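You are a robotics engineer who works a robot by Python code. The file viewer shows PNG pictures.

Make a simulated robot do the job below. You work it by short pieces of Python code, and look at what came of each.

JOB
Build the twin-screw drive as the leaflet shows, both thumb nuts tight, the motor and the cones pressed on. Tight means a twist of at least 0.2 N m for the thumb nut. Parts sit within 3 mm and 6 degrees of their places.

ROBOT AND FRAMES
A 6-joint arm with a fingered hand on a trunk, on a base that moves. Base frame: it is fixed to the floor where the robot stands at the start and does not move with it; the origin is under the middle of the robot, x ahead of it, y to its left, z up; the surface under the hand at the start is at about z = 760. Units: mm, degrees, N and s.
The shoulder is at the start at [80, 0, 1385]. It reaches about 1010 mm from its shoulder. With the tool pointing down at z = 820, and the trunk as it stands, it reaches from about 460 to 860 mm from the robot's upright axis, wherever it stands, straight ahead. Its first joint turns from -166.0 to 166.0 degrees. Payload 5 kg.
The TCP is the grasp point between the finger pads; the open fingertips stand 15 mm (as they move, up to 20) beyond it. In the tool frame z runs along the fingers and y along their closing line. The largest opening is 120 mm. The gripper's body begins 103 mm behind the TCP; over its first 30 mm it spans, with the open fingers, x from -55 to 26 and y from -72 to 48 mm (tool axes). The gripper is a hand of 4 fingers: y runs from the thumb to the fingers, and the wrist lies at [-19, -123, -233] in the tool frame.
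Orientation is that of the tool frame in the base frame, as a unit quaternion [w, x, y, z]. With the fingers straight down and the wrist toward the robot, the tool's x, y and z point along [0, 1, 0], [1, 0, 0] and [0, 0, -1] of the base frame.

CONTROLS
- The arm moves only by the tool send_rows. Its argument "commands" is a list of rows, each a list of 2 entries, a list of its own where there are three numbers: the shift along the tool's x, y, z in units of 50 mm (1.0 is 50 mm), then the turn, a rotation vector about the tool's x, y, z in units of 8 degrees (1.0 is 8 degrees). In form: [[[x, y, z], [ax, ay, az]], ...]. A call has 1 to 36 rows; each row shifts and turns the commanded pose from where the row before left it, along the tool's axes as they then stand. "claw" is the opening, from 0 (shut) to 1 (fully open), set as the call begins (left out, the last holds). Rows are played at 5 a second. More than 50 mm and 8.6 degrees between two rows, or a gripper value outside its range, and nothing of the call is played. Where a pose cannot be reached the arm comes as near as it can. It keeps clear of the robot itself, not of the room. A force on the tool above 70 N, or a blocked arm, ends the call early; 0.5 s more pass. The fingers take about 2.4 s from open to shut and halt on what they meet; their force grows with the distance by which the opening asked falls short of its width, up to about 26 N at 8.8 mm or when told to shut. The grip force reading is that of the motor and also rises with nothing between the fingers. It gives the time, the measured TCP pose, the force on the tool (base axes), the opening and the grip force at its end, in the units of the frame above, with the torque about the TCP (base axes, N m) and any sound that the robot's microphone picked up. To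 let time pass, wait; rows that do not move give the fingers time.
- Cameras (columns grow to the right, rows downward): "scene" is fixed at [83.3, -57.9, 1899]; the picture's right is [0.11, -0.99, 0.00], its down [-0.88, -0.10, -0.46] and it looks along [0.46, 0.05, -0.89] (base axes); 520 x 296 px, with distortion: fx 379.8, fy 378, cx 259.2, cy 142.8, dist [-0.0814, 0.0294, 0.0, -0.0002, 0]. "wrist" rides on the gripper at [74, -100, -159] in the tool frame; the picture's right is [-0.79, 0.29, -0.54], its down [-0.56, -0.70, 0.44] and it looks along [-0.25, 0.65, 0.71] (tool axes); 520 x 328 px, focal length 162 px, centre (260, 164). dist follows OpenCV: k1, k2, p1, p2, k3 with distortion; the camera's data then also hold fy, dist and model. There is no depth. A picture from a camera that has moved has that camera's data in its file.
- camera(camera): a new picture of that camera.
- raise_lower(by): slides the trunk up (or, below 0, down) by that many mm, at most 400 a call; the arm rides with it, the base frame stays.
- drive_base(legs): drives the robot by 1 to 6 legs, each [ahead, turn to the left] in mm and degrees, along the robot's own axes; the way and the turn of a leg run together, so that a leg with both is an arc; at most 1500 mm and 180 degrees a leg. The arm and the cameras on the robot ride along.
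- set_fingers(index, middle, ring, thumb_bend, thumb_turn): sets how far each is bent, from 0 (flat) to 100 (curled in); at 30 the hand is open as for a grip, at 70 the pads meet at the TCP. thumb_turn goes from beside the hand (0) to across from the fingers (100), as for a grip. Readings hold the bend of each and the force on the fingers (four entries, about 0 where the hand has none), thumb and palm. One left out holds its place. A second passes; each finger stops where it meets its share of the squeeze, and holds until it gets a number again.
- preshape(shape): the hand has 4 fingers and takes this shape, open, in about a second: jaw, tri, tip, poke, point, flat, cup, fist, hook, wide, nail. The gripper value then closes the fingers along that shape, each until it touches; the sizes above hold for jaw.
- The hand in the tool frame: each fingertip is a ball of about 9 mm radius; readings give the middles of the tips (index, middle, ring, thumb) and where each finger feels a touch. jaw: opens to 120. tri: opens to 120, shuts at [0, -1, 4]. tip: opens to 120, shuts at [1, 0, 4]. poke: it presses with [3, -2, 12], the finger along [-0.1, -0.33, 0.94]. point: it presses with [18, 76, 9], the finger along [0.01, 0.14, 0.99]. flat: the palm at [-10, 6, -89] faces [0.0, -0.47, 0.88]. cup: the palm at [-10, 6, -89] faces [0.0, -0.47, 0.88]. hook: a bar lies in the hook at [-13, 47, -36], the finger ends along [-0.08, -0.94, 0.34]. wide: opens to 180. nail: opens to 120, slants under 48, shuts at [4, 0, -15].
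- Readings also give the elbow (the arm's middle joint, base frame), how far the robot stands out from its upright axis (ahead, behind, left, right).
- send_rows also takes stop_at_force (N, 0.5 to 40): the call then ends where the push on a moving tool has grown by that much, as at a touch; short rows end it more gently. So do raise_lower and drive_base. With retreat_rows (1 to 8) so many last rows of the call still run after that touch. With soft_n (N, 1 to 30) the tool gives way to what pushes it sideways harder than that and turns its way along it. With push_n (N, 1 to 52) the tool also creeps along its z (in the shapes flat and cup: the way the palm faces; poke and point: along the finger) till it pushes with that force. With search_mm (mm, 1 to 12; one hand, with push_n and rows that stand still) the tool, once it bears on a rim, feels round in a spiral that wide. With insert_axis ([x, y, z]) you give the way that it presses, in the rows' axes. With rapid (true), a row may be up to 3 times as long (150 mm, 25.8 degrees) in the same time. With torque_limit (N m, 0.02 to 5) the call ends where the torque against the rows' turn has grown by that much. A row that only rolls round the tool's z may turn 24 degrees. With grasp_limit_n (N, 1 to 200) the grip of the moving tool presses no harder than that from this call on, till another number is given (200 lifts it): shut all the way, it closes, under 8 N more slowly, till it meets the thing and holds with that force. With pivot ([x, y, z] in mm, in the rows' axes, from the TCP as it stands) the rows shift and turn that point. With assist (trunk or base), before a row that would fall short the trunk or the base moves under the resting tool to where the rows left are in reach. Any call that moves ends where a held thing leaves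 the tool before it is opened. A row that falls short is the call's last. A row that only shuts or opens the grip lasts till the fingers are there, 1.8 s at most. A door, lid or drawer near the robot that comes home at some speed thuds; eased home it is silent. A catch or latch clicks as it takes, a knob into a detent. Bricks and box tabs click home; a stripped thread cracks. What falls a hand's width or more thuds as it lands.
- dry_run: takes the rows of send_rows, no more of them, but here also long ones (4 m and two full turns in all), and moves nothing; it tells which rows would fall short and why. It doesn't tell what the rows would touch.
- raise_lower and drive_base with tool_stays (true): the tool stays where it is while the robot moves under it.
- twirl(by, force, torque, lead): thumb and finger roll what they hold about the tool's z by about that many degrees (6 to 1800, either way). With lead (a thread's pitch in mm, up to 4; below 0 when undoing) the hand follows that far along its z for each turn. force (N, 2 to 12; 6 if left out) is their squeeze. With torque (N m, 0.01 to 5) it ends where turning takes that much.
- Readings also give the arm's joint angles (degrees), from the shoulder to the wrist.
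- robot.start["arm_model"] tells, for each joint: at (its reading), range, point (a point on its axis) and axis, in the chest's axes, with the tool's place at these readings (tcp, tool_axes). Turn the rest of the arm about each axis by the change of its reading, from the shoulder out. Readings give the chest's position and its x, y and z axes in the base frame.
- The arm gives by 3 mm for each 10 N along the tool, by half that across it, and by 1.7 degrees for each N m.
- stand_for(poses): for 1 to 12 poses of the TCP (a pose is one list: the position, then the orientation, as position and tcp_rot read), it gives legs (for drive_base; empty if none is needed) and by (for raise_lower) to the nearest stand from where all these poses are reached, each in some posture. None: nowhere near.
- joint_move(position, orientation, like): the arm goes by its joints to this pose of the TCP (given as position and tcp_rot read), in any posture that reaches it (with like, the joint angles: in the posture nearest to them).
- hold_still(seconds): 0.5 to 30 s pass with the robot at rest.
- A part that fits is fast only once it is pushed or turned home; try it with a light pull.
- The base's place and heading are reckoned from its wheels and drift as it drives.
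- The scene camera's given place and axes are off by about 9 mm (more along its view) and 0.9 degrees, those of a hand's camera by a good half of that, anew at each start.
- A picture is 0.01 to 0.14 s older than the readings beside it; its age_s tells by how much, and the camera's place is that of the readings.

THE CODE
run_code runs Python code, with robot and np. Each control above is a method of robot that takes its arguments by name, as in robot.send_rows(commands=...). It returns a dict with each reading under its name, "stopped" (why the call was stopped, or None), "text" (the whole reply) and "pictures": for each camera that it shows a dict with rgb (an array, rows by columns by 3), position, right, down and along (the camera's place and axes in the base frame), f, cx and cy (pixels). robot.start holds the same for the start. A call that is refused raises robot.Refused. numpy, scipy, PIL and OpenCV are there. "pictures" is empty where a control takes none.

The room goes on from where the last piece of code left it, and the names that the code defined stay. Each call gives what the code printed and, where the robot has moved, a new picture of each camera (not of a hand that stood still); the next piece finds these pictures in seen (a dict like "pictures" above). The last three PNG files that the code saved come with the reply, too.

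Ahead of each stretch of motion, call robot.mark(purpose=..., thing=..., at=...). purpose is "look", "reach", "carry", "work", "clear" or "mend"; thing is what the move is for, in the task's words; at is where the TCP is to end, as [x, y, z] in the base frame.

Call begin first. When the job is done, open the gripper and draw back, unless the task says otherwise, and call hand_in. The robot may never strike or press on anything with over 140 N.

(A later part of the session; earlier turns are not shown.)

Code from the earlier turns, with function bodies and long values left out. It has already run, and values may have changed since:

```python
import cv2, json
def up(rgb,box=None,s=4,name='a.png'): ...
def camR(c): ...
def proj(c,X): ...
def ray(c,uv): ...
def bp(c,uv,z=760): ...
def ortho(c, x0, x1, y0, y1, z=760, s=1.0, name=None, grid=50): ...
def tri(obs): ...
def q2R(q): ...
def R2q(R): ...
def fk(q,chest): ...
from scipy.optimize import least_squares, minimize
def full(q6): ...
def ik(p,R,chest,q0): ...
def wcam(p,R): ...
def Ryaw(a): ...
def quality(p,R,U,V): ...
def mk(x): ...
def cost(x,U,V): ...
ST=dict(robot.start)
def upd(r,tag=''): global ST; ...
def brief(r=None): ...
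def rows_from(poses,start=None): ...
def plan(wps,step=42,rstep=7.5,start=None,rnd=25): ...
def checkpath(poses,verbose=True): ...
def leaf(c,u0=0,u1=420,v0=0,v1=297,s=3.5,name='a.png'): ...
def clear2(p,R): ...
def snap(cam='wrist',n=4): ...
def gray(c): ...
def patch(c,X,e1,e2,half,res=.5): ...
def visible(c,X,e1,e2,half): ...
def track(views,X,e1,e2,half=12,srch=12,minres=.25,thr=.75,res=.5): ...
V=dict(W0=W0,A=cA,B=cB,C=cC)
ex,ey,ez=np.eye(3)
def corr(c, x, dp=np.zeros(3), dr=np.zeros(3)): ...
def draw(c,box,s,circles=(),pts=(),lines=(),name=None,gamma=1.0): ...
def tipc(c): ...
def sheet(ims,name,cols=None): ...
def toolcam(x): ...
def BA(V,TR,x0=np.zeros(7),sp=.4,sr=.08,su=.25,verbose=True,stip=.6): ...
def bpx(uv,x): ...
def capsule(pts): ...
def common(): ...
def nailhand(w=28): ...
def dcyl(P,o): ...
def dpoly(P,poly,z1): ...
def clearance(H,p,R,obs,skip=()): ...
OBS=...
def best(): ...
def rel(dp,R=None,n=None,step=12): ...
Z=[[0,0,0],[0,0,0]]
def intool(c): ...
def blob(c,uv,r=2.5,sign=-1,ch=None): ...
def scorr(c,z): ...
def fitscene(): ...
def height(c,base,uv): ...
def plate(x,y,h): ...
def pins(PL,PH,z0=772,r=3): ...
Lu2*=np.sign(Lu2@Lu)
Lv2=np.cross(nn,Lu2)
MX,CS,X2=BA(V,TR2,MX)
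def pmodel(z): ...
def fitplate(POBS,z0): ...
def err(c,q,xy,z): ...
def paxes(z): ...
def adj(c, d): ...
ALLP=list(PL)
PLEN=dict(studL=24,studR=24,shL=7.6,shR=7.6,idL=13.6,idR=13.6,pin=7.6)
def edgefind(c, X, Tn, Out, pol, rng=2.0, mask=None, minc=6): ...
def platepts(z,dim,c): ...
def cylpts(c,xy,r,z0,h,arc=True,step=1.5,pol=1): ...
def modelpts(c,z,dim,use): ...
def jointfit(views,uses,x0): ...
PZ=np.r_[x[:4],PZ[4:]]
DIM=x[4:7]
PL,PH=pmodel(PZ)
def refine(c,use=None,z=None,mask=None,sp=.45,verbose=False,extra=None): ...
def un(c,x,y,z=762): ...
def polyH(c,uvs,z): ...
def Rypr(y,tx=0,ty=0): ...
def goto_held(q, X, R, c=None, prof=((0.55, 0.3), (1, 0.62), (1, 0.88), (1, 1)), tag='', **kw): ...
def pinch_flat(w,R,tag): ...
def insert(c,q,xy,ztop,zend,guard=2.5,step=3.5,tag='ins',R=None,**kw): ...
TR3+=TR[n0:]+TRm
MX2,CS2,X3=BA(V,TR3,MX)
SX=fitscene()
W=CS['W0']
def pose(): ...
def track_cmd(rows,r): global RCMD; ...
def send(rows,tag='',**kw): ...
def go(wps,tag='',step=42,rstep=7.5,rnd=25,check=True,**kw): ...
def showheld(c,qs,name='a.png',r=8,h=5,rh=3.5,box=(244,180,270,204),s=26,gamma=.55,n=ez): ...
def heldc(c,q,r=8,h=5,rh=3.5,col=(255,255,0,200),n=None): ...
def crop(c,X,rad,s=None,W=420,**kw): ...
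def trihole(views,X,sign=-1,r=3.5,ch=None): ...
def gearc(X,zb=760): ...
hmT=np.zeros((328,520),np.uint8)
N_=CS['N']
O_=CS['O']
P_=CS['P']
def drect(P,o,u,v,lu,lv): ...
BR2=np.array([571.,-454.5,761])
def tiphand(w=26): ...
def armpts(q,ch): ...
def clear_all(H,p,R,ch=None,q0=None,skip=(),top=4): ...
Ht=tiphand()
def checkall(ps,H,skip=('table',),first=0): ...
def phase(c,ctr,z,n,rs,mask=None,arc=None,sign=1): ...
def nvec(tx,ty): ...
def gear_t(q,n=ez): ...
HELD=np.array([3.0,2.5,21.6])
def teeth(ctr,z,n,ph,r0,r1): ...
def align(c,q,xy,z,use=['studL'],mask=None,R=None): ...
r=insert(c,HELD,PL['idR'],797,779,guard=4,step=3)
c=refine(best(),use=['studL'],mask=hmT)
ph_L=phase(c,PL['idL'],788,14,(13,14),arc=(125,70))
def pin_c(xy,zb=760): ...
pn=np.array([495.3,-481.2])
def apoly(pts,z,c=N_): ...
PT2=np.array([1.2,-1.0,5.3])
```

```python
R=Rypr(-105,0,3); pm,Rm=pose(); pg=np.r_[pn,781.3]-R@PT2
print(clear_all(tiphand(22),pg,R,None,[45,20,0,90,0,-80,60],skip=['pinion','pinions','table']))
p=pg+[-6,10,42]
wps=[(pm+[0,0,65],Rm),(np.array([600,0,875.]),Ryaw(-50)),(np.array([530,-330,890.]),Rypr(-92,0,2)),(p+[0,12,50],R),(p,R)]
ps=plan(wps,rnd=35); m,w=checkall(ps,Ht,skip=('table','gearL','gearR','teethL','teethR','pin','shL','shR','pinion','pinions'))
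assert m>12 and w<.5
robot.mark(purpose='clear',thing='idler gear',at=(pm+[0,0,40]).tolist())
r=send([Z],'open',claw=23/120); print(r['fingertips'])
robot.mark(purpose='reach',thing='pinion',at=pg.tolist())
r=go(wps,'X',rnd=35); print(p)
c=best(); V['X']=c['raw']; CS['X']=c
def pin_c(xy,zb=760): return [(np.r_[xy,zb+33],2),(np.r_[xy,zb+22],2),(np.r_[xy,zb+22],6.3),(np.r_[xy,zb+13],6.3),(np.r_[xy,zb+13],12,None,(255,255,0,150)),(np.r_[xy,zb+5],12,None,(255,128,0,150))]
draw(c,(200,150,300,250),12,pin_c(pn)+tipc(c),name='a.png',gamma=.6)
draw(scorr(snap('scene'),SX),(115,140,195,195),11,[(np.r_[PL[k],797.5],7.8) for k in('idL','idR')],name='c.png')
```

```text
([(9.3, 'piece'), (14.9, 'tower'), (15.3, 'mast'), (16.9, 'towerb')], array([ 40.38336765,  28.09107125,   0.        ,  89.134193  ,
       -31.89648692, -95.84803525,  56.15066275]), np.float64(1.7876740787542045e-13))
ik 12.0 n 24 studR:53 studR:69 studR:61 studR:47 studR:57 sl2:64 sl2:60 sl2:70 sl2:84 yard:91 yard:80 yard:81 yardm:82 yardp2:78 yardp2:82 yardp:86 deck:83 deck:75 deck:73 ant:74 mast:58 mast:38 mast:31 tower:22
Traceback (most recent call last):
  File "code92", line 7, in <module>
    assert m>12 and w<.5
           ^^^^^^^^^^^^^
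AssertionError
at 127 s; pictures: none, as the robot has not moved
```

```python
def checkall(ps,H,skip=('table',),first=0,ch=None,q0=None):
    q=ST['joint angles'] if q0 is None else q0; out=[]; worst=0; m6=0
    for p,R in ps:
        cl,q,e=clear_all(H,p,R,ch,q,skip,1); out.append(cl[0]); worst=max(worst,e); m6=max(m6,abs(q[5]))
    print('ik',round(worst,1),'j6',round(m6),'n',len(ps),' '.join('%s:%d'%(k,v) for v,k in out)); return min(out[first:])[0],worst
SK=('table','gearL','gearR','teethL','teethR','pin','shL','shR','pinion','pinions')
for up_ in(70,90):
    ch=np.array(ST['chest position'])+[0,0,up_]
    wps=[(np.array([590,120,875.]),Ryaw(-35)),(np.array([590,-120,870.]),Ryaw(-62)),(np.array([530,-350,880.]),Rypr(-92,0,2)),(p+[0,12,45],R),(p,R)]
    ps=plan(wps,rnd=45,start=(pm+[0,0,up_],Rm)); m,w=checkall(ps,Ht,SK,ch=ch)
```

```text
ik 0.0 j6 110 n 22 studR:73 studR:56 studR:58 sl1:65 sh2:60 sh2:50 sh2:69 sl2:98 yard:78 yard:75 yardm:74 yardp2:72 yardp2:70 yardp:73 box:87 cone2:84 coll:87 ant:68 mast:61 mast:40 mast:32 tower:22
ik 0.0 j6 110 n 22 studR:86 studR:69 studR:67 sl1:72 sh2:61 sh2:50 sh2:69 sl2:98 yard:78 yard:75 yardm:74 yardp2:72 yardp2:70 yardp:73 box:87 cone2:84 coll:87 ant:68 mast:61 mast:40 mast:32 tower:22
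at 127 s; pictures: none, as the robot has not moved
```

```python
robot.mark(purpose='clear',thing='idler gear',at=(pm+[0,0,70]).tolist())
r=send([Z],'open',claw=23/120); print(r['fingertips'])
r=upd(robot.raise_lower(by=70),'trunk'); brief(r)
robot.mark(purpose='reach',thing='pinion',at=pg.tolist())
r=go(wps,'X',rnd=45); print(p)
c=best(); V['X']=c['raw']; CS['X']=c
def pin_c(xy,zb=760): return [(np.r_[xy,zb+33],2),(np.r_[xy,zb+22],2),(np.r_[xy,zb+22],6.3),(np.r_[xy,zb+13],6.3),(np.r_[xy,zb+13],12,None,(255,255,0,150)),(np.r_[xy,zb+5],12,None,(255,128,0,150))]
draw(c,(200,150,300,250),12,pin_c(pn)+tipc(c),name='a.png',gamma=.6)
draw(scorr(snap('scene'),SX),(115,140,195,195),11,[(np.r_[PL[k],797.5],7.8) for k in('idL','idR')],name='c.png')
```

```text
t 128.1 p [500.3 317.7 804. ] ypr [-24.7  -0.   -0.2] F [-0.6, -0.4, 0.4] M [-0.01, 0.01, -0.01] w 24.3 gf 0.1 stop None
[[1.2, 20.6, 5.4], [-11.6, -5.7, -60.4], [-32.9, -6.7, -68.4], [-0.4, -21.2, 2.9]]
t 129.5 p [499.1 319.3 871.8] ypr [-24.7  -0.   -0.2] F [-0.4, 0.6, 0.4] M [-0.01, -0.02, 0.0] w 24.5 gf 0.0 stop None
t 134.3 p [ 484.8 -474.2  832.7] ypr [-105.    -0.2    2.7] F [-0.4, 0.0, 0.8] M [0.02, 0.01, -0.03] w 24.6 gf 0.0 stop None
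[ 487.61572943 -471.78397724  828.52993339]
at 134 s; pictures: scene, wrist, a.png, c.png
```

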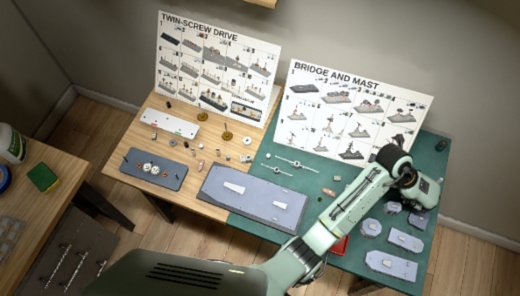

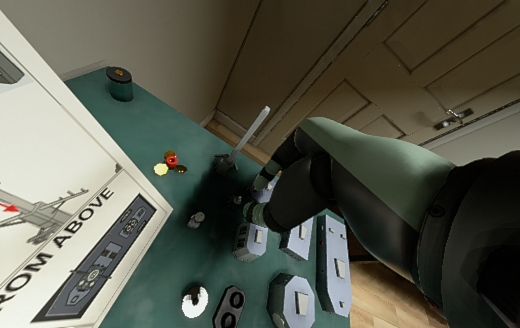

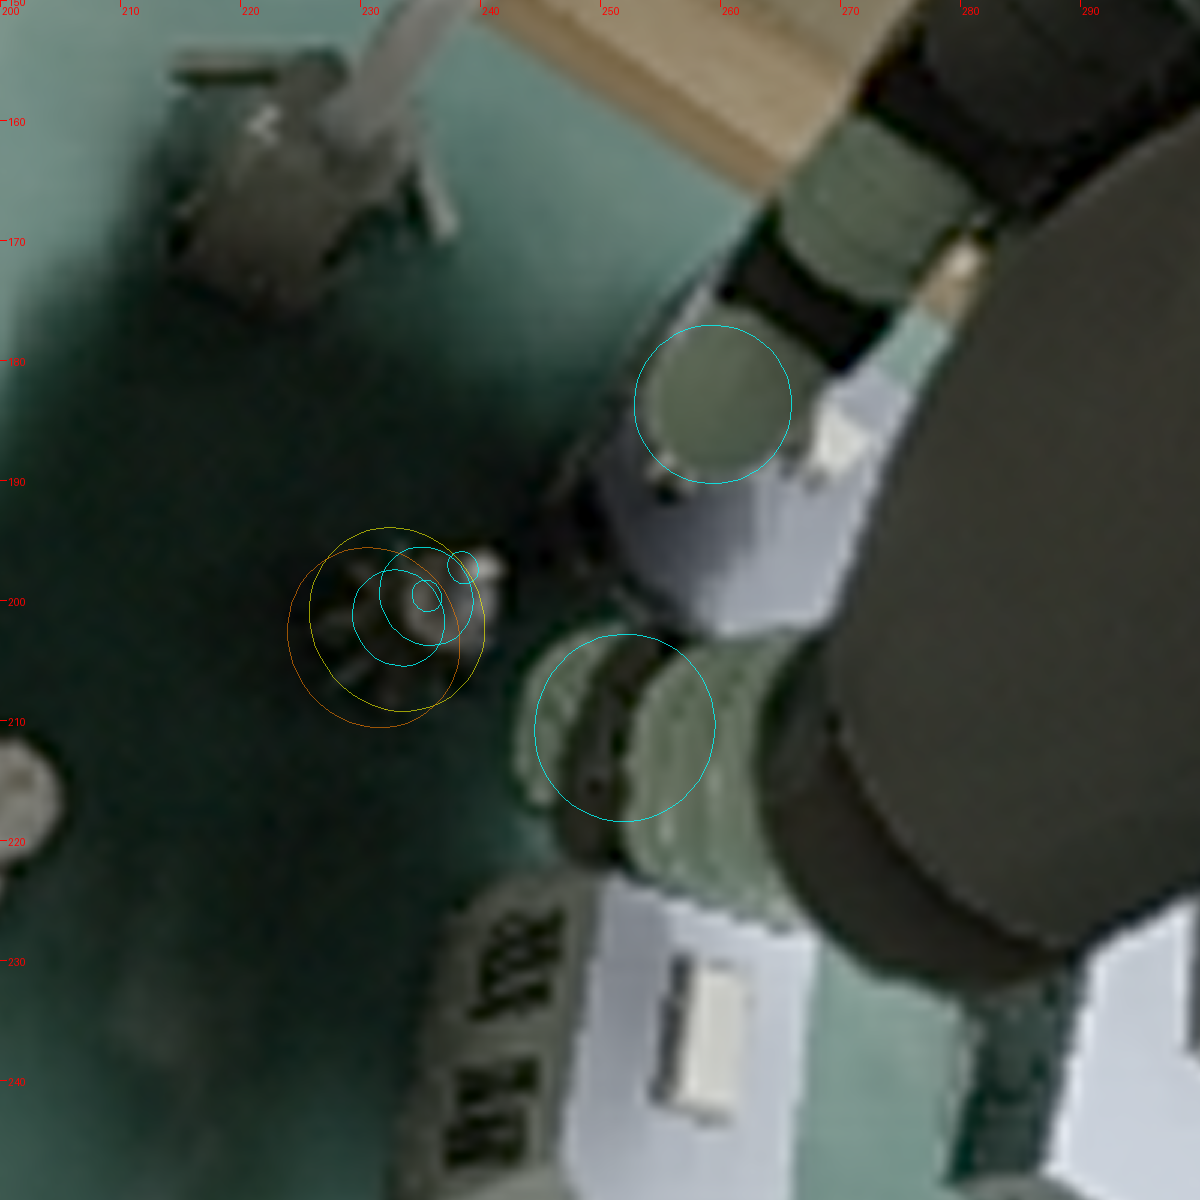

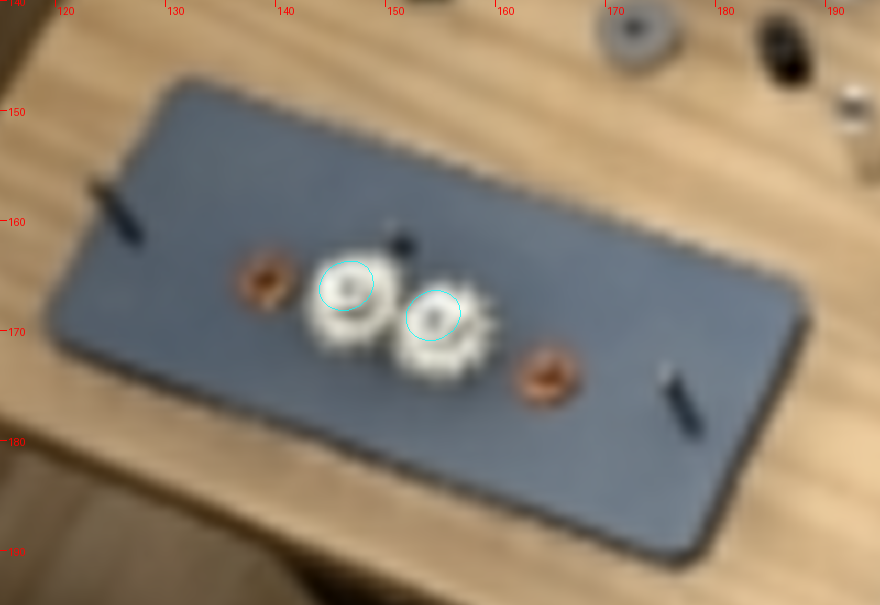

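```python
X_=CS['X']
sub={k:CS[k] for k in('N','O','P','X','U','H','K','W0')}
TRn=[]
for n,x,h in [('red',(595.7,-515.8,776.3),7),('nut2',(519.5,-362.9,772.3),7),('post',(461.7,-508.6,781),6),('tpost',(461,-430.5,801),11),('motor',(699.1,-608.9,799.8),9),('ppost',(437,-526,782),9),('oct',(399,-363,797),14),('fun',(474,-352,783),14)]:
    t=track(sub,np.array(x,float),ex,ey,half=h,srch=6,thr=.6,minres=.25)
    if t: X,e=tri([(CS[k],u) for k,u in t.items()]); print(n,X.round(1),{k:v.round(1).tolist() for k,v in zip(t,e)}); TRn.append((n,t))
for u in range(15,200,24):
    for v in range(25,290,24):
        X=BR2-u*Lu2+v*Lv2
        t=track({k:CS[k] for k in('N','O','P','X','U','H','K')},X,Lu2,Lv2,half=13,srch=7,thr=.85,minres=.3)
        if len(t)>1:
            T,_=patch(CS[list(t)[0]],X,Lu2,Lv2,9)
            if cv2.cornerMinEigenVal(cv2.GaussianBlur(T,(0,0),2),25)[18,18]>1: TRn.append(('leaf2',t))
print(len(TRn),sum('X' in t for n,t in TRn))
VB={k:V[k] for k in V if k in('W0','A','B','C','D','E','F','G1','L1','G','H','I','J','L3','K','N','O','P','X','U')}
MX3,CS3,X4=BA(VB,TR3+TRn,MX2)
for (n,t),x in zip(TRn,X4[len(TR3):]):
    if not n.startswith('leaf'): print(n,x.round(1),list(t))
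print('pinion tip',tri([(CS3['N'],(164.2,228.6)),(CS3['O'],(162.3,197.0)),(CS3['P'],(170.1,185.0)),(CS3['X'],(240.5,196.9))]))
print('pinion hub',tri([(CS3['N'],(163.9,230.0)),(CS3['O'],(162.2,201.3)),(CS3['P'],(169.8,190.6)),(CS3['X'],(237.4,199.8))]))
```

```text
nut2 [ 518.7 -362.5  768.8] {'X': [-0.0, -0.0], 'W0': [-0.0, 0.0]}
post [ 461.1 -508.8  781.4] {'P': [0.0, 0.7], 'N': [-0.1, 0.2], 'O': [0.2, -0.8]}
tpost [ 461.4 -430.3  800.3] {'O': [0.6, -0.4], 'N': [-0.3, 0.3]}
ppost [ 436.5 -526.6  778. ] {'P': [-0.1, 0.8], 'N': [-0.1, 0.1], 'O': [0.3, -0.8]}
27 8
mount [-0.29 -4.79 -7.82  0.06 -0.13  0.59  0.11] +- [0.29 0.3  0.62 0.04 0.04 0.04 0.12]
tips [array([0.3, 0.1]), array([0.7, 0.3]), array([1., 0.])]
W0 100 med 0.07 [ 0.23 -0.06  0.02 -0.06  0.01  0.06]
A 52 med 0.06 [ 0.56 -0.08  0.08 -0.01 -0.03 -0.07]
B 37 med 0.08 [ 0.09 -0.27 -0.49 -0.08  0.    0.03]
C 65 med 0.06 [-0.47  0.23  0.4   0.14 -0.14 -0.11]
D 46 med 0.04 [-0.17  0.03  0.43  0.05 -0.01 -0.15]
E 46 med 0.04 [ 0.24  0.32 -0.1  -0.03  0.08  0.02]
F 15 med 0.07 [-0.08 -0.34  0.41 -0.05 -0.11 -0.08]
G1 43 med 0.06 [ 0.47  0.12 -0.64  0.03  0.04  0.13]
L1 46 med 0.05 [-0.5   0.31  0.08  0.01 -0.06  0.09]
G 33 med 0.05 [ 0.02 -0.14  0.08 -0.03  0.01 -0.06]
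H 50 med 0.06 [ 0.04 -0.02 -0.16  0.06 -0.01  0.  ]
I 34 med 0.05 [-0.51  0.04 -0.17 -0.    0.05  0.05]
J 70 med 0.05 [-0.   -0.19 -0.27 -0.03  0.07  0.06]
L3 36 med 0.06 [ 0.29  0.12  0.13 -0.03 -0.04 -0.  ]
K 0 med  [-0.  0.  0. -0. -0.  0.]
N 25 med 0.07 [-0.17 -0.06 -0.26  0.    0.04 -0.01]
O 19 med 0.05 [ 0.41  0.01 -0.1   0.    0.01 -0.04]
P 11 med 0.08 [-0.58 -0.07 -0.31 -0.04 -0.    0.03]
U 10 med 0.11 [-0.11  0.55  1.03  0.05  0.05  0.01]
X 8 med 0.18 [ 0.24 -0.5  -0.17 -0.02  0.01 -0.02]
nut2 [ 519.2 -362.7  768.6] ['X', 'W0']
post [ 460.8 -508.4  780.7] ['P', 'N', 'O']
tpost [ 460.9 -430.5  802.7] ['O', 'N']
ppost [ 436.  -526.2  778.8] ['P', 'N', 'O']
pinion tip (array([ 494.19957968, -481.45269493,  796.12750239]), [array([0.11, 0.05]), array([-0.12,  0.12]), array([ 0.26, -0.29]), array([0.03, 0.18])])
pinion hub (array([ 494.02558292, -481.10315305,  784.45371022]), [array([0.22, 0.17]), array([-0.25, -0.01]), array([-0.15, -0.23]), array([-0.06,  0.04])])
at 134 s; pictures: none, as the robot has not moved
```

```python
MX=MX3; CS={k:corr(V[k],MX) for k in V}; CS.update(CS3)
vs=['D','E','F','G','J','M','Q']; uses=[ALLP,ALLP,ALLP,ALLP,['studL','shL','idL','pin'],['studL','shL','studR'],['studL','shL','studR']]
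x,E=jointfit([corr(V[k],MX) for k in vs],uses,np.r_[PZ[:4],DIM])
PZ=np.r_[x[:4],PZ[4:]]; DIM=x[4:7]
for i,k in enumerate(vs): CS[k]=adj(corr(V[k],MX),x[7+6*i:13+6*i])
PL,PH=pmodel(PZ)
for k in('T','W'): CS[k]=refine(corr(V[k],MX),use=['studL'],mask=hmT)
# the pinion's pin and the other tops, triangulated freely
def ptop(k,z,views,r=2.3):
    X=np.r_[PL[k],z]; obs=[(CS[v],blob(CS[v],proj(CS[v],X),max(1.7,r*1.1*161.6/((X-CS[v]['position'])@CS[v]['along'])),1)) for v in views]
    X,e=tri(obs); print(k,(X-np.r_[PL[k],0]).round(2),np.abs(e).max(1))
ptop('pin',786,['D','F','G','J','W']); ptop('shL',787,['F','G','J','M','T','W']); ptop('idL',797,['F','G','W']); ptop('shR',787,['F','T'])
pn=np.array([494.1,-481.3]); c=CS['X']
def pin_c(xy,zb=760): return [(np.r_[xy,zb+36],2),(np.r_[xy,zb+24],2),(np.r_[xy,zb+24],6.1),(np.r_[xy,zb+13.5],6.1),(np.r_[xy,zb+13],12,None,(255,255,0,150)),(np.r_[xy,zb+5],12,None,(255,128,0,150))]
sheet([crop(CS[k],np.r_[pn,778],18,W=450,circles=pin_c(pn),gamma=.5) for k in('N','O','P','X')],'a.png')
print([phase(CS[k],pn,773,10,(9,10,11),arc=(0,179)) for k in('N','O','P')])
```

```text
[506.05 333.62  77.2  775.24 107.    54.14  38.08] [86, 67, 242, 220, 167, 194, 181] 0.14352710711317768
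[[-1.03  0.91  0.02  0.05 -0.01 -0.11]
 [-1.12  0.97 -0.23 -0.04 -0.03 -0.  ]
 [ 0.35 -1.13  0.63 -0.02 -0.06 -0.02]
 [ 0.63 -0.7   0.4   0.01 -0.01 -0.05]
 [ 0.56 -0.67 -0.17 -0.05 -0.03  0.  ]
 [-0.29  0.47 -0.73 -0.02 -0.02  0.07]
 [ 0.9   0.15  0.09 -0.03 -0.02  0.11]]
refine [ 1.1  -1.22  0.68 -0.03 -0.08  0.03] 147 med px 0.14
refine [ 1.15 -0.55  0.81 -0.   -0.1  -0.  ] 145 med px 0.14
pin [-6.0000e-01  1.9400e+00  7.8814e+02] [3.27 1.65 0.1  1.42 0.91]
shL [4.7000e-01 1.0000e-01 7.8841e+02] [1.68 1.66 0.33 0.32 0.63 0.67]
idL [  2.9    1.55 792.86] [0.69 0.96 1.22]
shR [-4.0000e-02  5.0000e-02  7.8842e+02] [0.13 0.09]
[(8.1, 33.0), (8.2, 14.4), (7.5, 9.7)]
at 134 s; pictures: a.png
```

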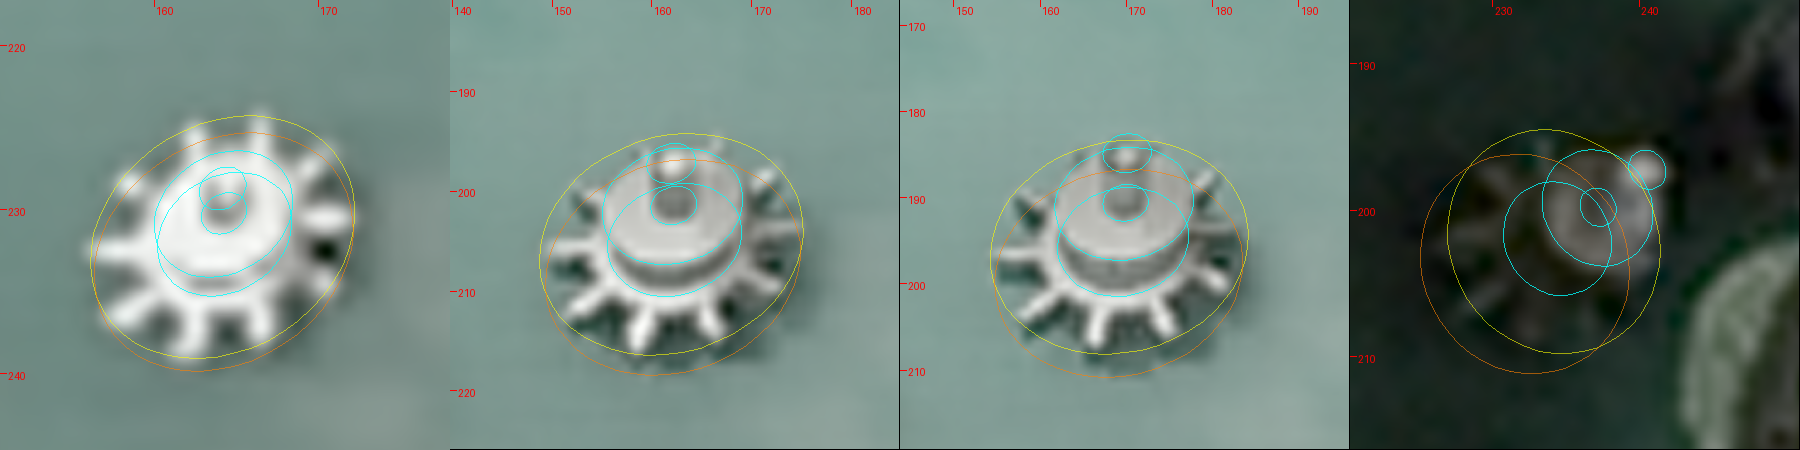

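```python
OFF=dict(pin=[14,23.3],idL=[14,0],idR=[-14,0],shL=[46,0],shR=[-46,0],studL=[92,0],studR=[-92,0])
def plate(x,y,h):
    a=np.array([np.cos(np.radians(h)),np.sin(np.radians(h))]); b=np.array([a[1],-a[0]]); o=np.array([x,y])
    return {k:o+v[0]*a+v[1]*b for k,v in OFF.items()}
def fitpin(k,vs,r=3):
    xy=PL[k].copy(); z0=PZ[3]
    for rng in(2,1.5):
        E=[edgefind(CS[v],*cylpts(CS[v],xy,r,z0,PLEN[k]),rng=rng) for v in vs]
        def f(p):
            return np.concatenate([((proj(CS[v],cylpts(CS[v],p[:2],p[2],z0,PLEN[k])[0])-u)*n).sum(1)[ok] for v,(u,n,ok) in zip(vs,E)])
        s=least_squares(f,np.r_[xy,r],loss='cauchy',f_scale=.3); xy=s.x[:2]
    o,a,b=paxes(PZ); print(k,((xy-o[:2])@a[:2]).round(2),((xy-o[:2])@b[:2]).round(2),'r',s.x[2].round(2),len(s.fun),np.median(np.abs(s.fun)).round(2))
fitpin('pin',['D','E','F','G','J']); fitpin('pin',['F','G','J']); fitpin('pin',['D','E']); fitpin('idL',['F','G','J']); fitpin('idR',['F','G']); fitpin('shL',['F','G','J','M']); fitpin('studL',['F','G','J','M','Q','T','W']); fitpin('studR',['M','Q','T','D'])
PZ[4:]=[815,787.5,797.5,786.5]; PL,PH=pmodel(PZ)
sheet([crop(CS[k],np.r_[PL['pin'],781],10,W=350,circles=[(np.r_[PL['pin'],775],3),(np.r_[PL['pin'],786.5],2.4)],gamma=.6) for k in('D','F','G','J','W')],'a.png')
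```

```text
pin 13.87 23.64 r 2.65 64 0.13
pin 13.92 23.93 r 2.73 51 0.06
pin 14.78 22.28 r 3.39 17 0.16
idL 13.98 -0.1 r 2.72 68 0.06
idR -13.98 0.22 r 2.87 49 0.04
shL 46.02 -0.04 r 2.71 68 0.07
studL 92.08 0.06 r 2.76 257 0.07
studR -92.31 0.13 r 2.79 89 0.19
at 134 s; pictures: a.png
```

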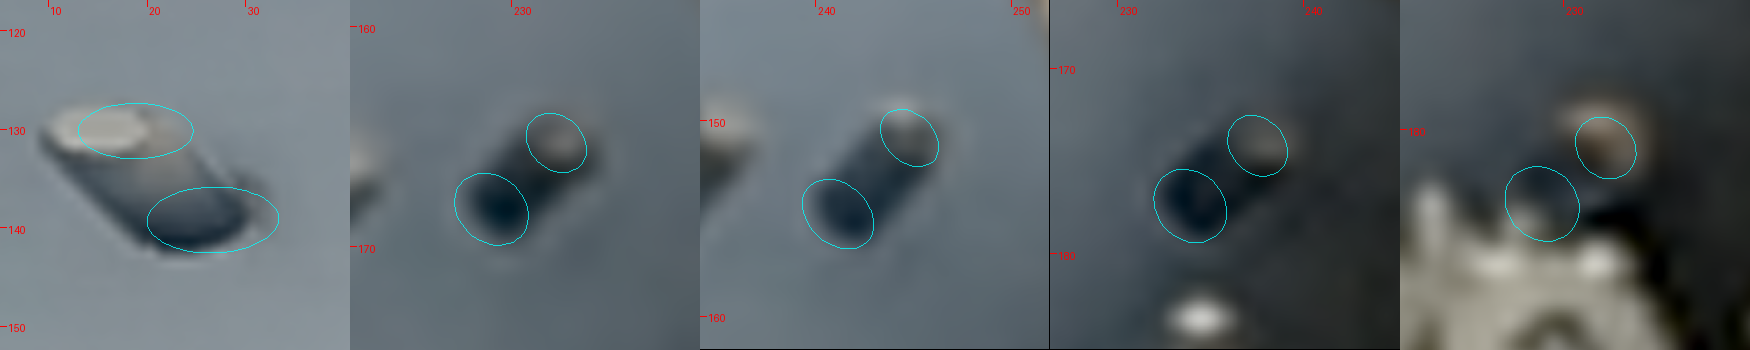

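```python
import inspect
OFF['pin']=[14,24]; PL,PH=pmodel(PZ)
c=best(); print(c['tcp'],pose(),pn,PT2)
up(c['rgb'],None,2,'a.png')
```

```text
[ 484.83711922 -473.59659851  832.91900077] (array([ 484.8, -474.2,  832.7]), array([[ 9.64709585e-01, -2.58659216e-01,  4.93034203e-02],
       [-2.58280422e-01, -9.65968318e-01, -1.40154491e-02],
       [ 5.12507671e-02,  7.86729874e-04, -9.98685506e-01]])) [ 494.1 -481.3] [ 1.2 -1.   5.3]
at 134 s; pictures: a.png
```

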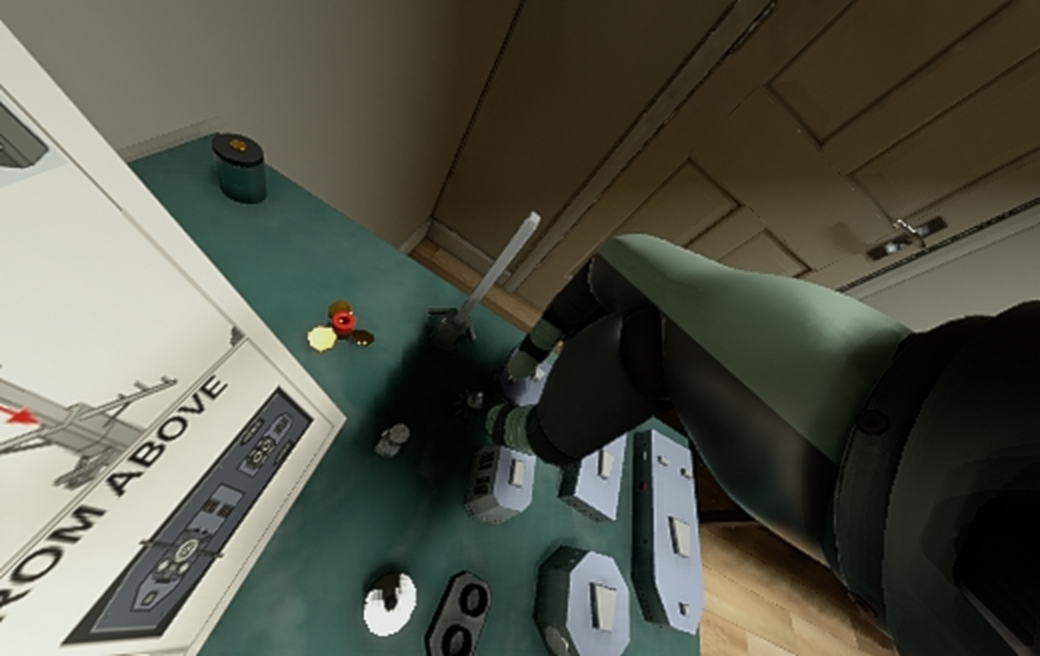

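```python
R=Rypr(-105,0,3)
robot.mark(purpose='reach',thing='pinion',at=[494,-481,787])
r=goto_held(PT2,[*pn,782.3],R,c,stop_at_force=4)
c=best(); CS['X2']=c
print(c['tcp']+c['Rt']@PT2, ST['fingertips'],ST.get('touch'))
crop(c,[*pn,780],30,W=900,circles=pin_c(pn)+tipc(c),gamma=.5,name='a.png')
```

```text
t 136.7 p [ 493.1 -482.   785.3] ypr [-104.8   -0.2    2.7] F [0.0, 0.0, 0.4] M [-0.01, 0.0, 0.01] w 24.6 gf 0.1 stop None
[ 494.66674568 -480.72325798  780.29896425] [[1.4, 19.6, 5.2], [-10.8, -4.8, -56.5], [-32.5, -8.6, -65.1], [-0.4, -21.2, 2.9]] None
at 137 s; pictures: scene, wrist, a.png
```

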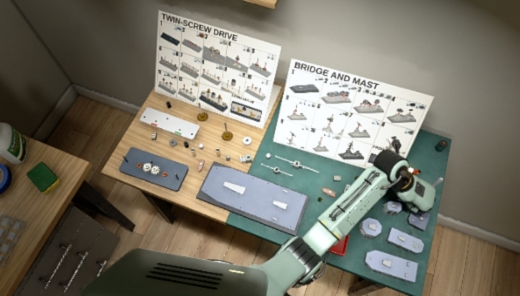

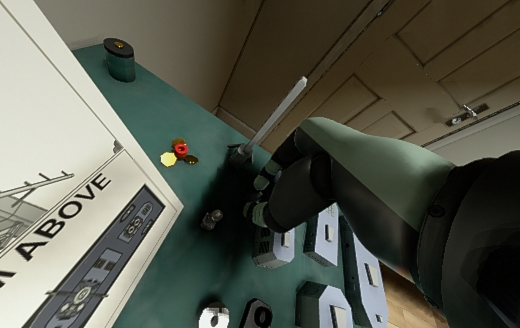

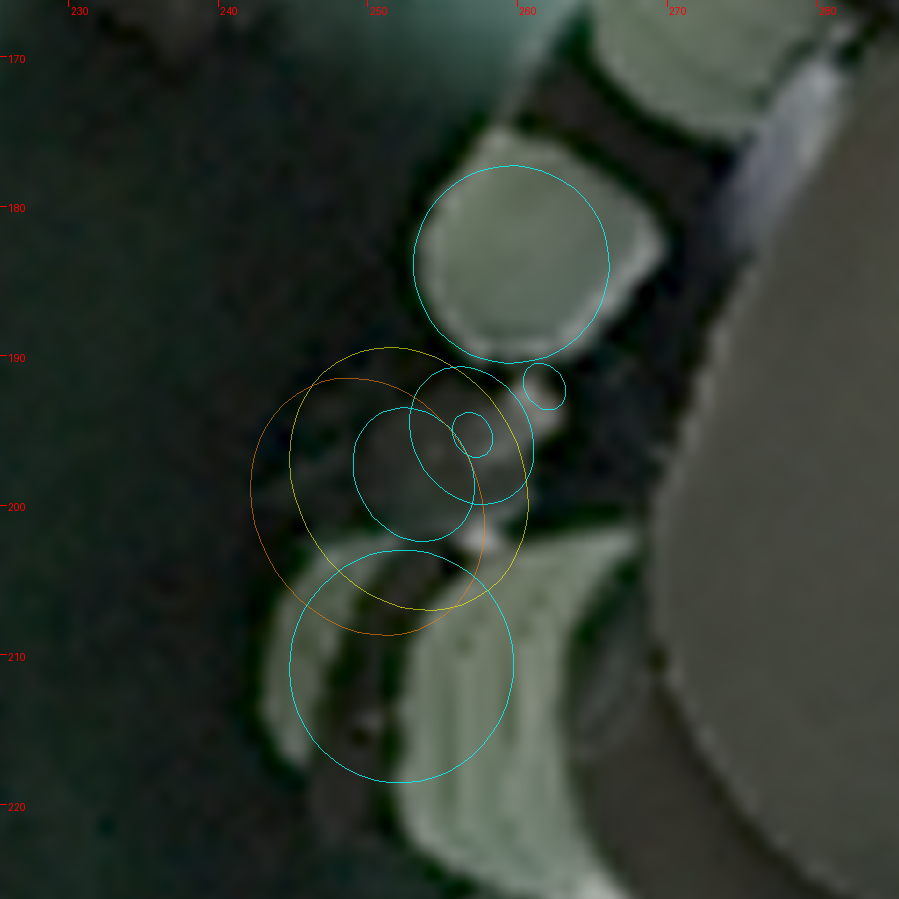

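```python
c2=corr(snap(n=12),MX); print(c2['tcp'])
def bright(c,lo=0,hi=90):
    o=dict(c); o['rgb']=np.clip((np.asarray(c['rgb'],float)-lo)*255/(hi-lo),0,255); return o
b=bright(c2,0,70)
A=crop(b,[*pn,780],20,W=520,gamma=.8)
B=crop(b,[*pn,780],20,W=520,circles=pin_c(pn),gamma=.8)
sheet([A,B],'a.png')
```

```text
[ 492.99828399 -481.29682822  785.53456021]
at 137 s; pictures: a.png
```

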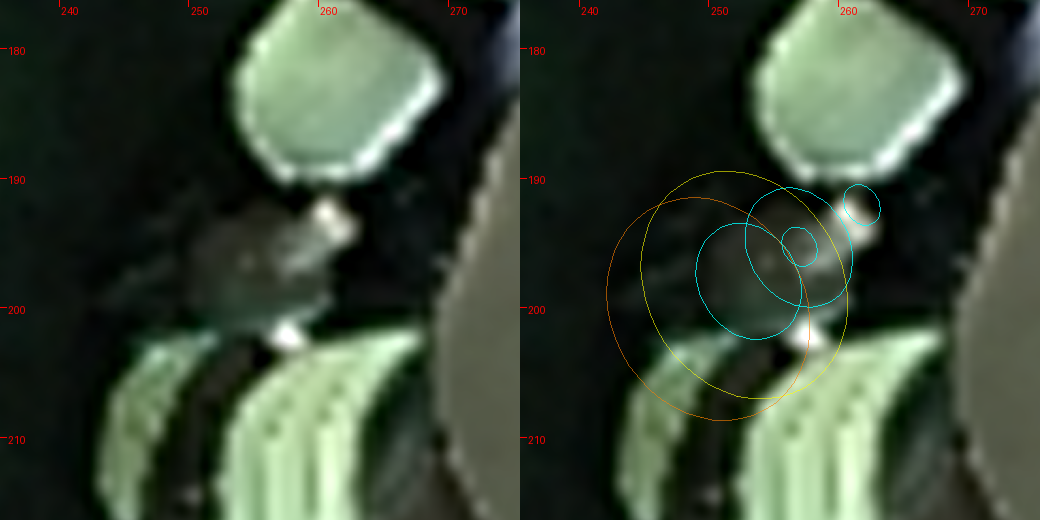

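```python
pm,Rm=pose()
send(rows_from([(pm+[-.4,0,1.6],Rm)]),'adj')
r=send([Z]*5,'grip pinion',claw=0,grasp_limit_n=10)
print(r['fingertips'],r.get('touch'),r['finger forces'])
c=best(); CS['X3']=c
b=bright(c,0,70)
sheet([crop(b,[*pn,780],20,W=520,gamma=.8),crop(b,[*pn,780],20,W=520,circles=pin_c(pn)+tipc(c),gamma=.8)],'a.png')
```

```text
t 137.1 p [ 492.6 -482.1  788.3] ypr [-105.    -0.3    2.9] F [0.1, -0.5, 0.0] M [0.0, 0.04, 0.03] w 24.6 gf 0.1 stop None
t 139.2 p [ 492.4 -482.1  787.9] ypr [-105.    -0.2    2.7] F [0.5, 0.4, 0.8] M [0.01, 0.02, -0.01] w 10.4 gf 10.2 stop None
[[1.5, 12.2, 4.5], [-11.3, -5.1, -67.6], [-32.9, -7.0, -75.3], [-0.4, -13.3, 3.4]] [[2.4, 6.3, 5.1], None, None, [0.5, -5.9, 3.1]] [9.0, 0.0, 0.0, 0.0, 9.1, 0.1]
at 139 s; pictures: scene, wrist, a.png
```

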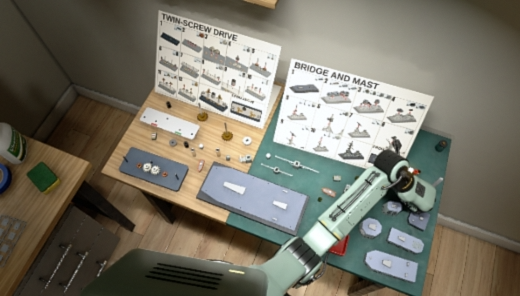

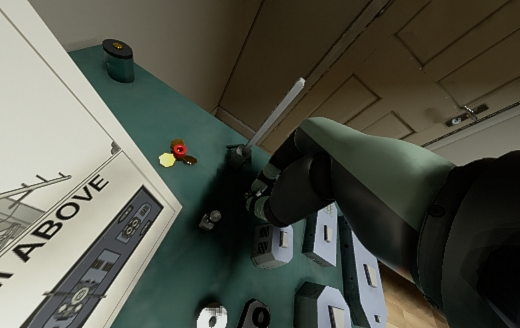

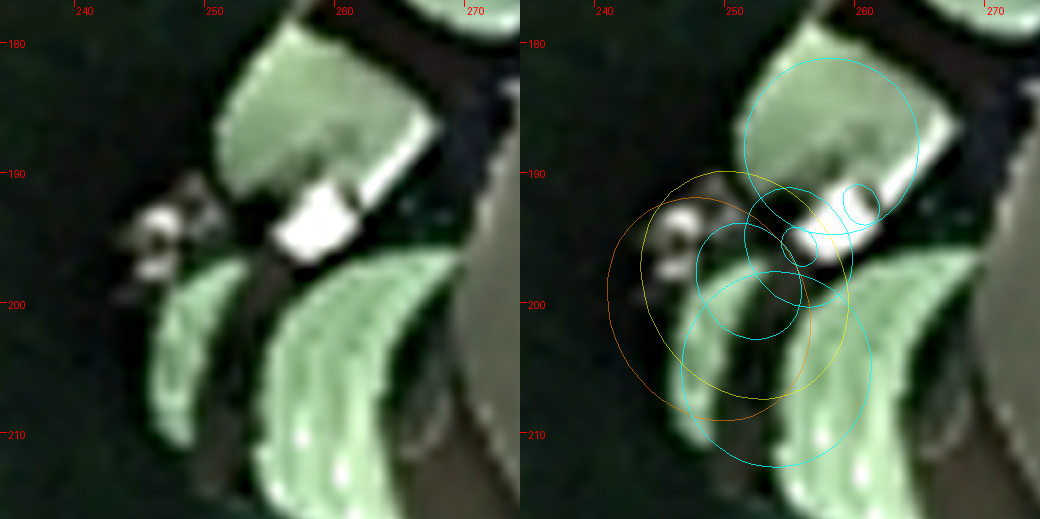

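```python
c3=corr(snap(n=12),MX); print(c3['tcp'])
sheet([crop(bright(c2,0,160),[*pn,780],16,W=520,gamma=.6),crop(bright(c3,0,160),[*pn,780],16,W=520,gamma=.6),
crop(bright(c2,0,160),[*pn,780],16,W=520,gamma=.6,circles=pin_c(pn)),crop(bright(c3,0,160),[*pn,780],16,W=520,gamma=.6,circles=pin_c(pn))],'a.png',cols=2)
```

```text
[ 492.25338862 -481.47736227  787.32385299]
at 139 s; pictures: a.png
```

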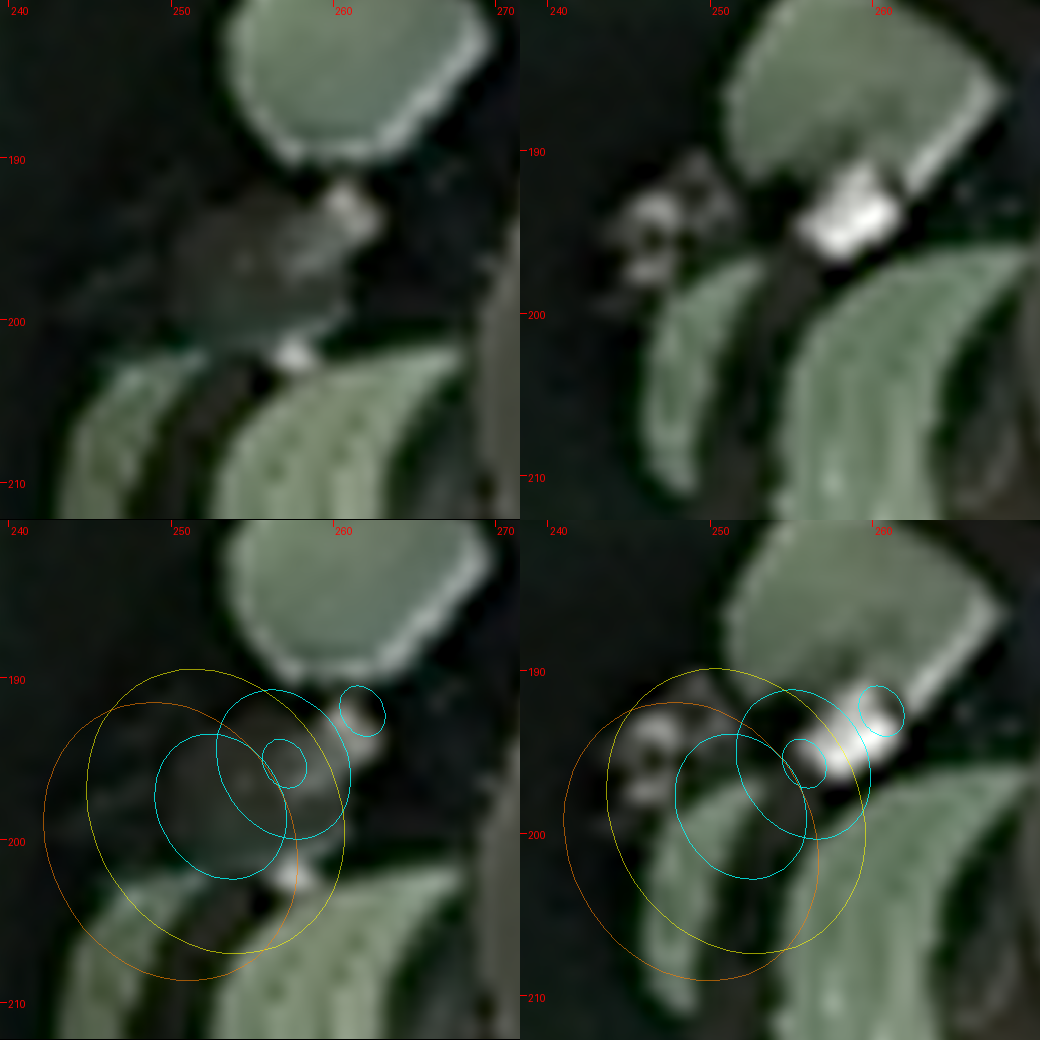

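```python
print(PL['pin'],ST['joint angles'],ST['chest position'])
Hp=np.r_[tiphand(12),[[1.4,0,14,12],[1.4,0,22,7]]]
pp=PL['pin']
for yaw in (-95.9,-59.9,48.1,84.1):
    Rg=Rypr(yaw,0,3)
    print(yaw,clear_all(tiphand(26),np.r_[pp,802],Rg,skip=('table','pin','pinion','pinions')))
p0,R0=pose()
for yaw in (-95.9,84.1):
    Rg=Rypr(yaw,0,3)
    ym=(-105+yaw)/2
    wps=[(p0+[0,0,50],R0),([500,-400,870],Rypr(-105+(yaw+105)*.08,0,3)),([585,-20,875],Rypr(ym,0,3)),([*(pp+[5,-25]),865],Rypr(yaw-(yaw+105)*.03,0,3)),([*pp,838],Rg)]
    ps=plan(wps); print(yaw); checkall(ps,Hp,skip=('table','pinion','pinions'))
    d=robot.dry_run(commands=rows_from(ps)[:36]); print(d['text'][:300])
```

```text
[532.55499112 341.95920436] [40.6, 25.2, 0.0, 81.6, -32.0, -86.9, 61.3] [-0.6, -0.1, 1309.1]
-95.9 ([(8.3, 'teethR'), (9.9, 'teethL'), (12.5, 'gearR'), (13.8, 'gearL')], array([ -47.10459277,   53.5119116 ,    0.        ,   28.32291288,
        -25.86597869, -115.        ,  140.76471606]), np.float64(30.433621938495037))
-59.9 ([(1.5, 'gearL'), (2.9, 'teethL'), (9.9, 'shL'), (18.4, 'teethR')], array([ -49.90901981,   28.64613955,    0.        ,   78.509222  ,
        -39.10569104, -113.11084992,   96.8485509 ]), np.float64(2.5675185809661993e-13))
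48.1 ([(-2.8, 'gearR'), (2.7, 'teethR'), (5.0, 'teethL'), (6.8, 'gearL')], array([-30.16540415,  13.53144329,   0.        , 101.93970612,
        13.19865005, -80.66566433, -14.98675398]), np.float64(1.7828419315048926e-11))
84.1 ([(6.1, 'teethL'), (7.1, 'teethR'), (9.7, 'gearL'), (10.1, 'gearR')], array([-18.5446911 ,  34.88256662,   0.        ,   2.        ,
       122.46690784, -68.68610022, 172.        ]), np.float64(276.0655713903894))
-95.9
ik 85.5 j6 115 n 23 mast:16 mast:26 tower:35 tower:54 fun:59 coll:61 coll:63 yard:67 yardp:54 yardp2:56 yardm:61 yard:63 yard:68 yard:90 sl2:76 sl2:50 sl2:45 sl1:48 sl1:44 studR:60 gearR:48 gearL:31 gearL:18
would fall short: row 9, 10, 11, 12, 13, 14, 15, 16, 17, 18, 19, 20, 21 (row 9: joint 5 at its end (1 is at the shoulder); short by 41.0 mm and 0.0 degrees; the last pose is in reach with the trunk moved by 100.0 mm; with assist the robot looks for a place from which the rows are in reach)
fingertip
84.1
ik 0.0 j6 99 n 28 mast:16 mast:25 tower:36 tower:53 fun:58 coll:63 coll:60 box:67 yardp:61 yardp:54 yardp2:59 yardm:62 yard:64 yard:66 yard:80 sh2:96 sh2:77 sl2:58 sl2:47 sl2:47 sl1:54 sl1:45 sl1:47 studR:57 gearR:57 gearR:44 gearL:28 gearL:15
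every row is in reach
fingertips at the last pose, as now bent (base frame): [[535.0, 355.0, 833.0], [550.0, 337.0, 904.0], [571.0, 332.0, 910.0], [534.0, 330.0, 834.0]]
at 139 s; pictures: scene, wrist
```

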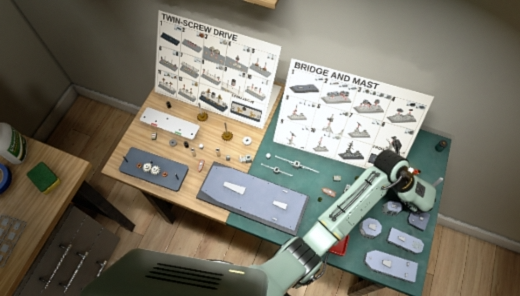

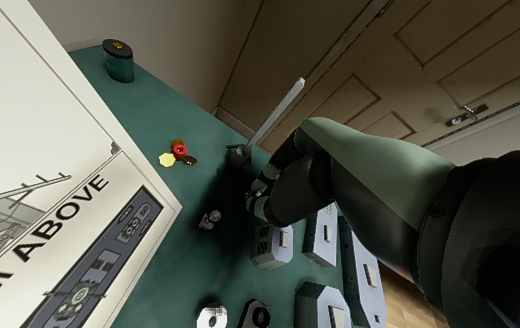

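```python
yaw=84.1; Rg=Rypr(yaw,0,3); ym=(-105+yaw)/2
cg=c3
QP=cg['Rt'].T@(np.r_[pn,760]-cg['tcp']); print('held guess',QP)
QP=np.array([1.4,0.2,4.1])+cg['Rt'].T@np.array([0,0,-(787.4-4.1-760)]); print(QP)
tgt=np.r_[pp,798]-Rg@QP
robot.mark(purpose='carry',thing='pinion',at=[float(pp[0]),float(pp[1]),802])
wps=[(p0+[0,0,50],R0),([500,-400,870],Rypr(-105+(yaw+105)*.08,0,3)),([585,-20,875],Rypr(ym,0,3)),([*(pp+[5,-25]),865],Rypr(yaw-(yaw+105)*.03,0,3)),(tgt+[0,0,14],Rg),(tgt,Rg)]
r=go(wps,'carry pinion')
print(r['fingertips'],r.get('touch'),r['finger forces'])
c=refine(best(),use=['studL','studR','shL','shR'],mask=hmT); CS['P1']=c
print(err(c,QP,pp,795))
draw(c,(200,140,310,250),9,circles=pins(PL,PH)+pin_c((c['tcp']+c['Rt']@QP)[:2],(c['tcp']+c['Rt']@QP)[2]),gamma=.6,name='a.png')
```

```text
held guess [ 0.38516604 -0.81727502 27.37099659]
[ 0.2476296   0.05456929 27.3704929 ]
t 145.4 p [539.4 343.6 824. ] ypr [83.7  0.2  2.9] F [-1.0, -0.5, 0.3] M [-0.01, -0.02, 0.01] w 9.9 gf 9.9 stop None
[[3.2, 12.5, 3.8], [-11.2, -2.9, -70.1], [-32.2, -5.5, -78.0], [0.9, -12.8, 2.5]] [[1.8, 6.5, 3.3], None, None, [1.2, -6.4, 2.9]] [8.3, 0.0, 0.1, 0.0, 8.5, 0.0]
refine [ 0.29 -1.05  0.33  0.04 -0.02  0.11] 221 med px 0.14
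[-5.56589744 -1.25708194 -1.61531924]
at 145 s; pictures: scene, wrist, a.png
```

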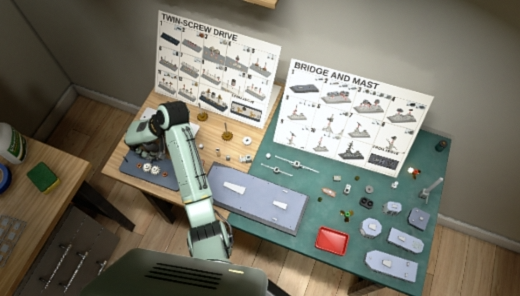

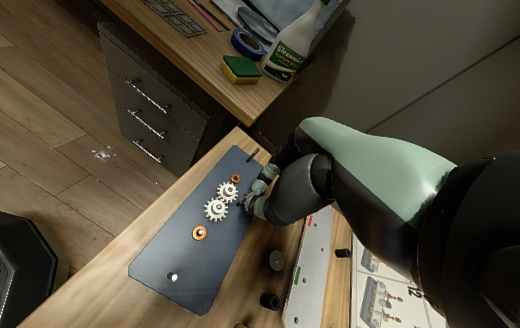

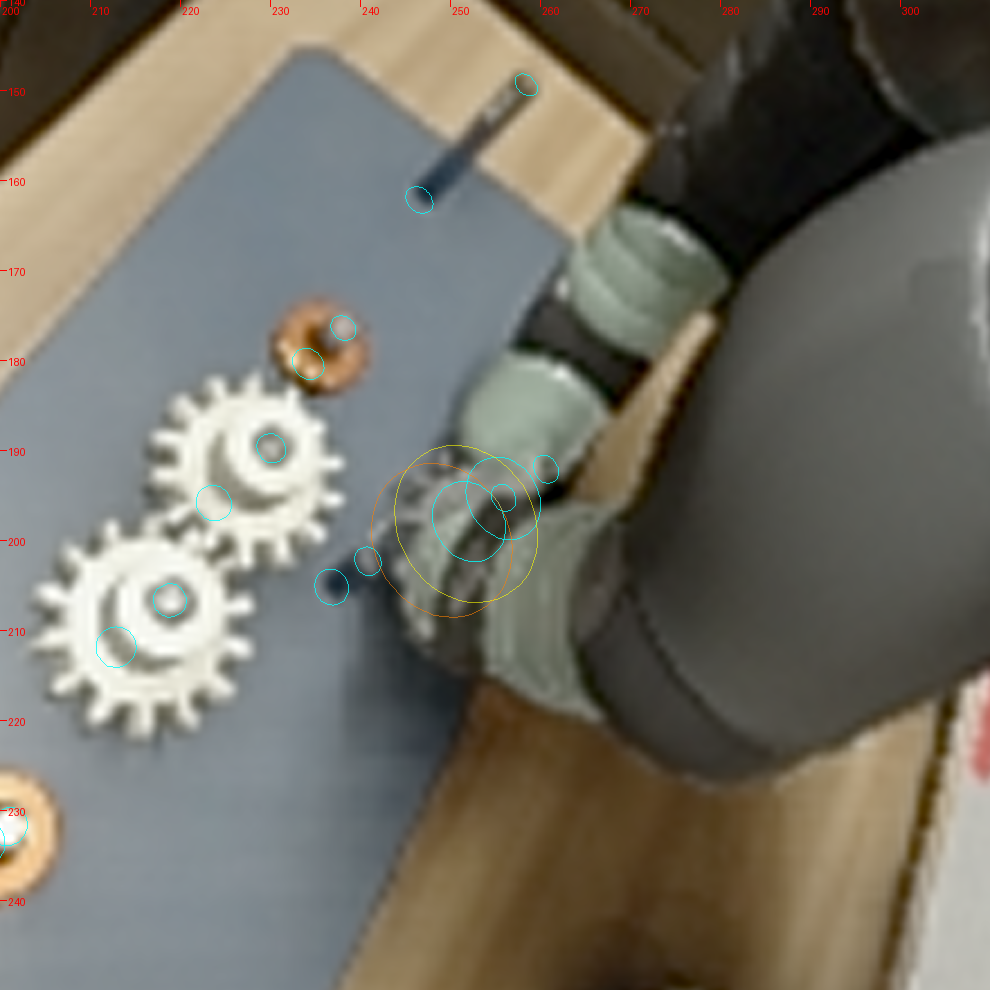

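```python
c4=corr(snap(n=12),MX); c4=refine(c4,use=['studL','studR','shL','shR'],mask=hmT); CS['P1']=c4
def pin_t(q,n):
    q=np.array(q,float)
    return [(q+36*n,2,n),(q+24*n,2,n),(q+24*n,6.1,n),(q+13*n,12,n,(255,255,0,150)),(q+5*n,12,n,(255,128,0,150))]
nT=c4['Rt'].T@ez; print(nT)
box=(234,182,268,216)
sheet([draw(bright(c3,0,120),box,15,gamma=.6),draw(bright(c4,0,200),box,15,gamma=.7),
 draw(intool(bright(c3,0,120)),box,15,pin_t(QP,nT),gamma=.6),draw(intool(bright(c4,0,200)),box,15,pin_t(QP,nT),gamma=.7)],'a.png',cols=2)
```

```text
refine [ 0.28 -1.05  0.33  0.04 -0.02  0.11] 221 med px 0.14
[ 0.05207633 -0.00221802 -0.99865347]
at 145 s; pictures: a.png
```

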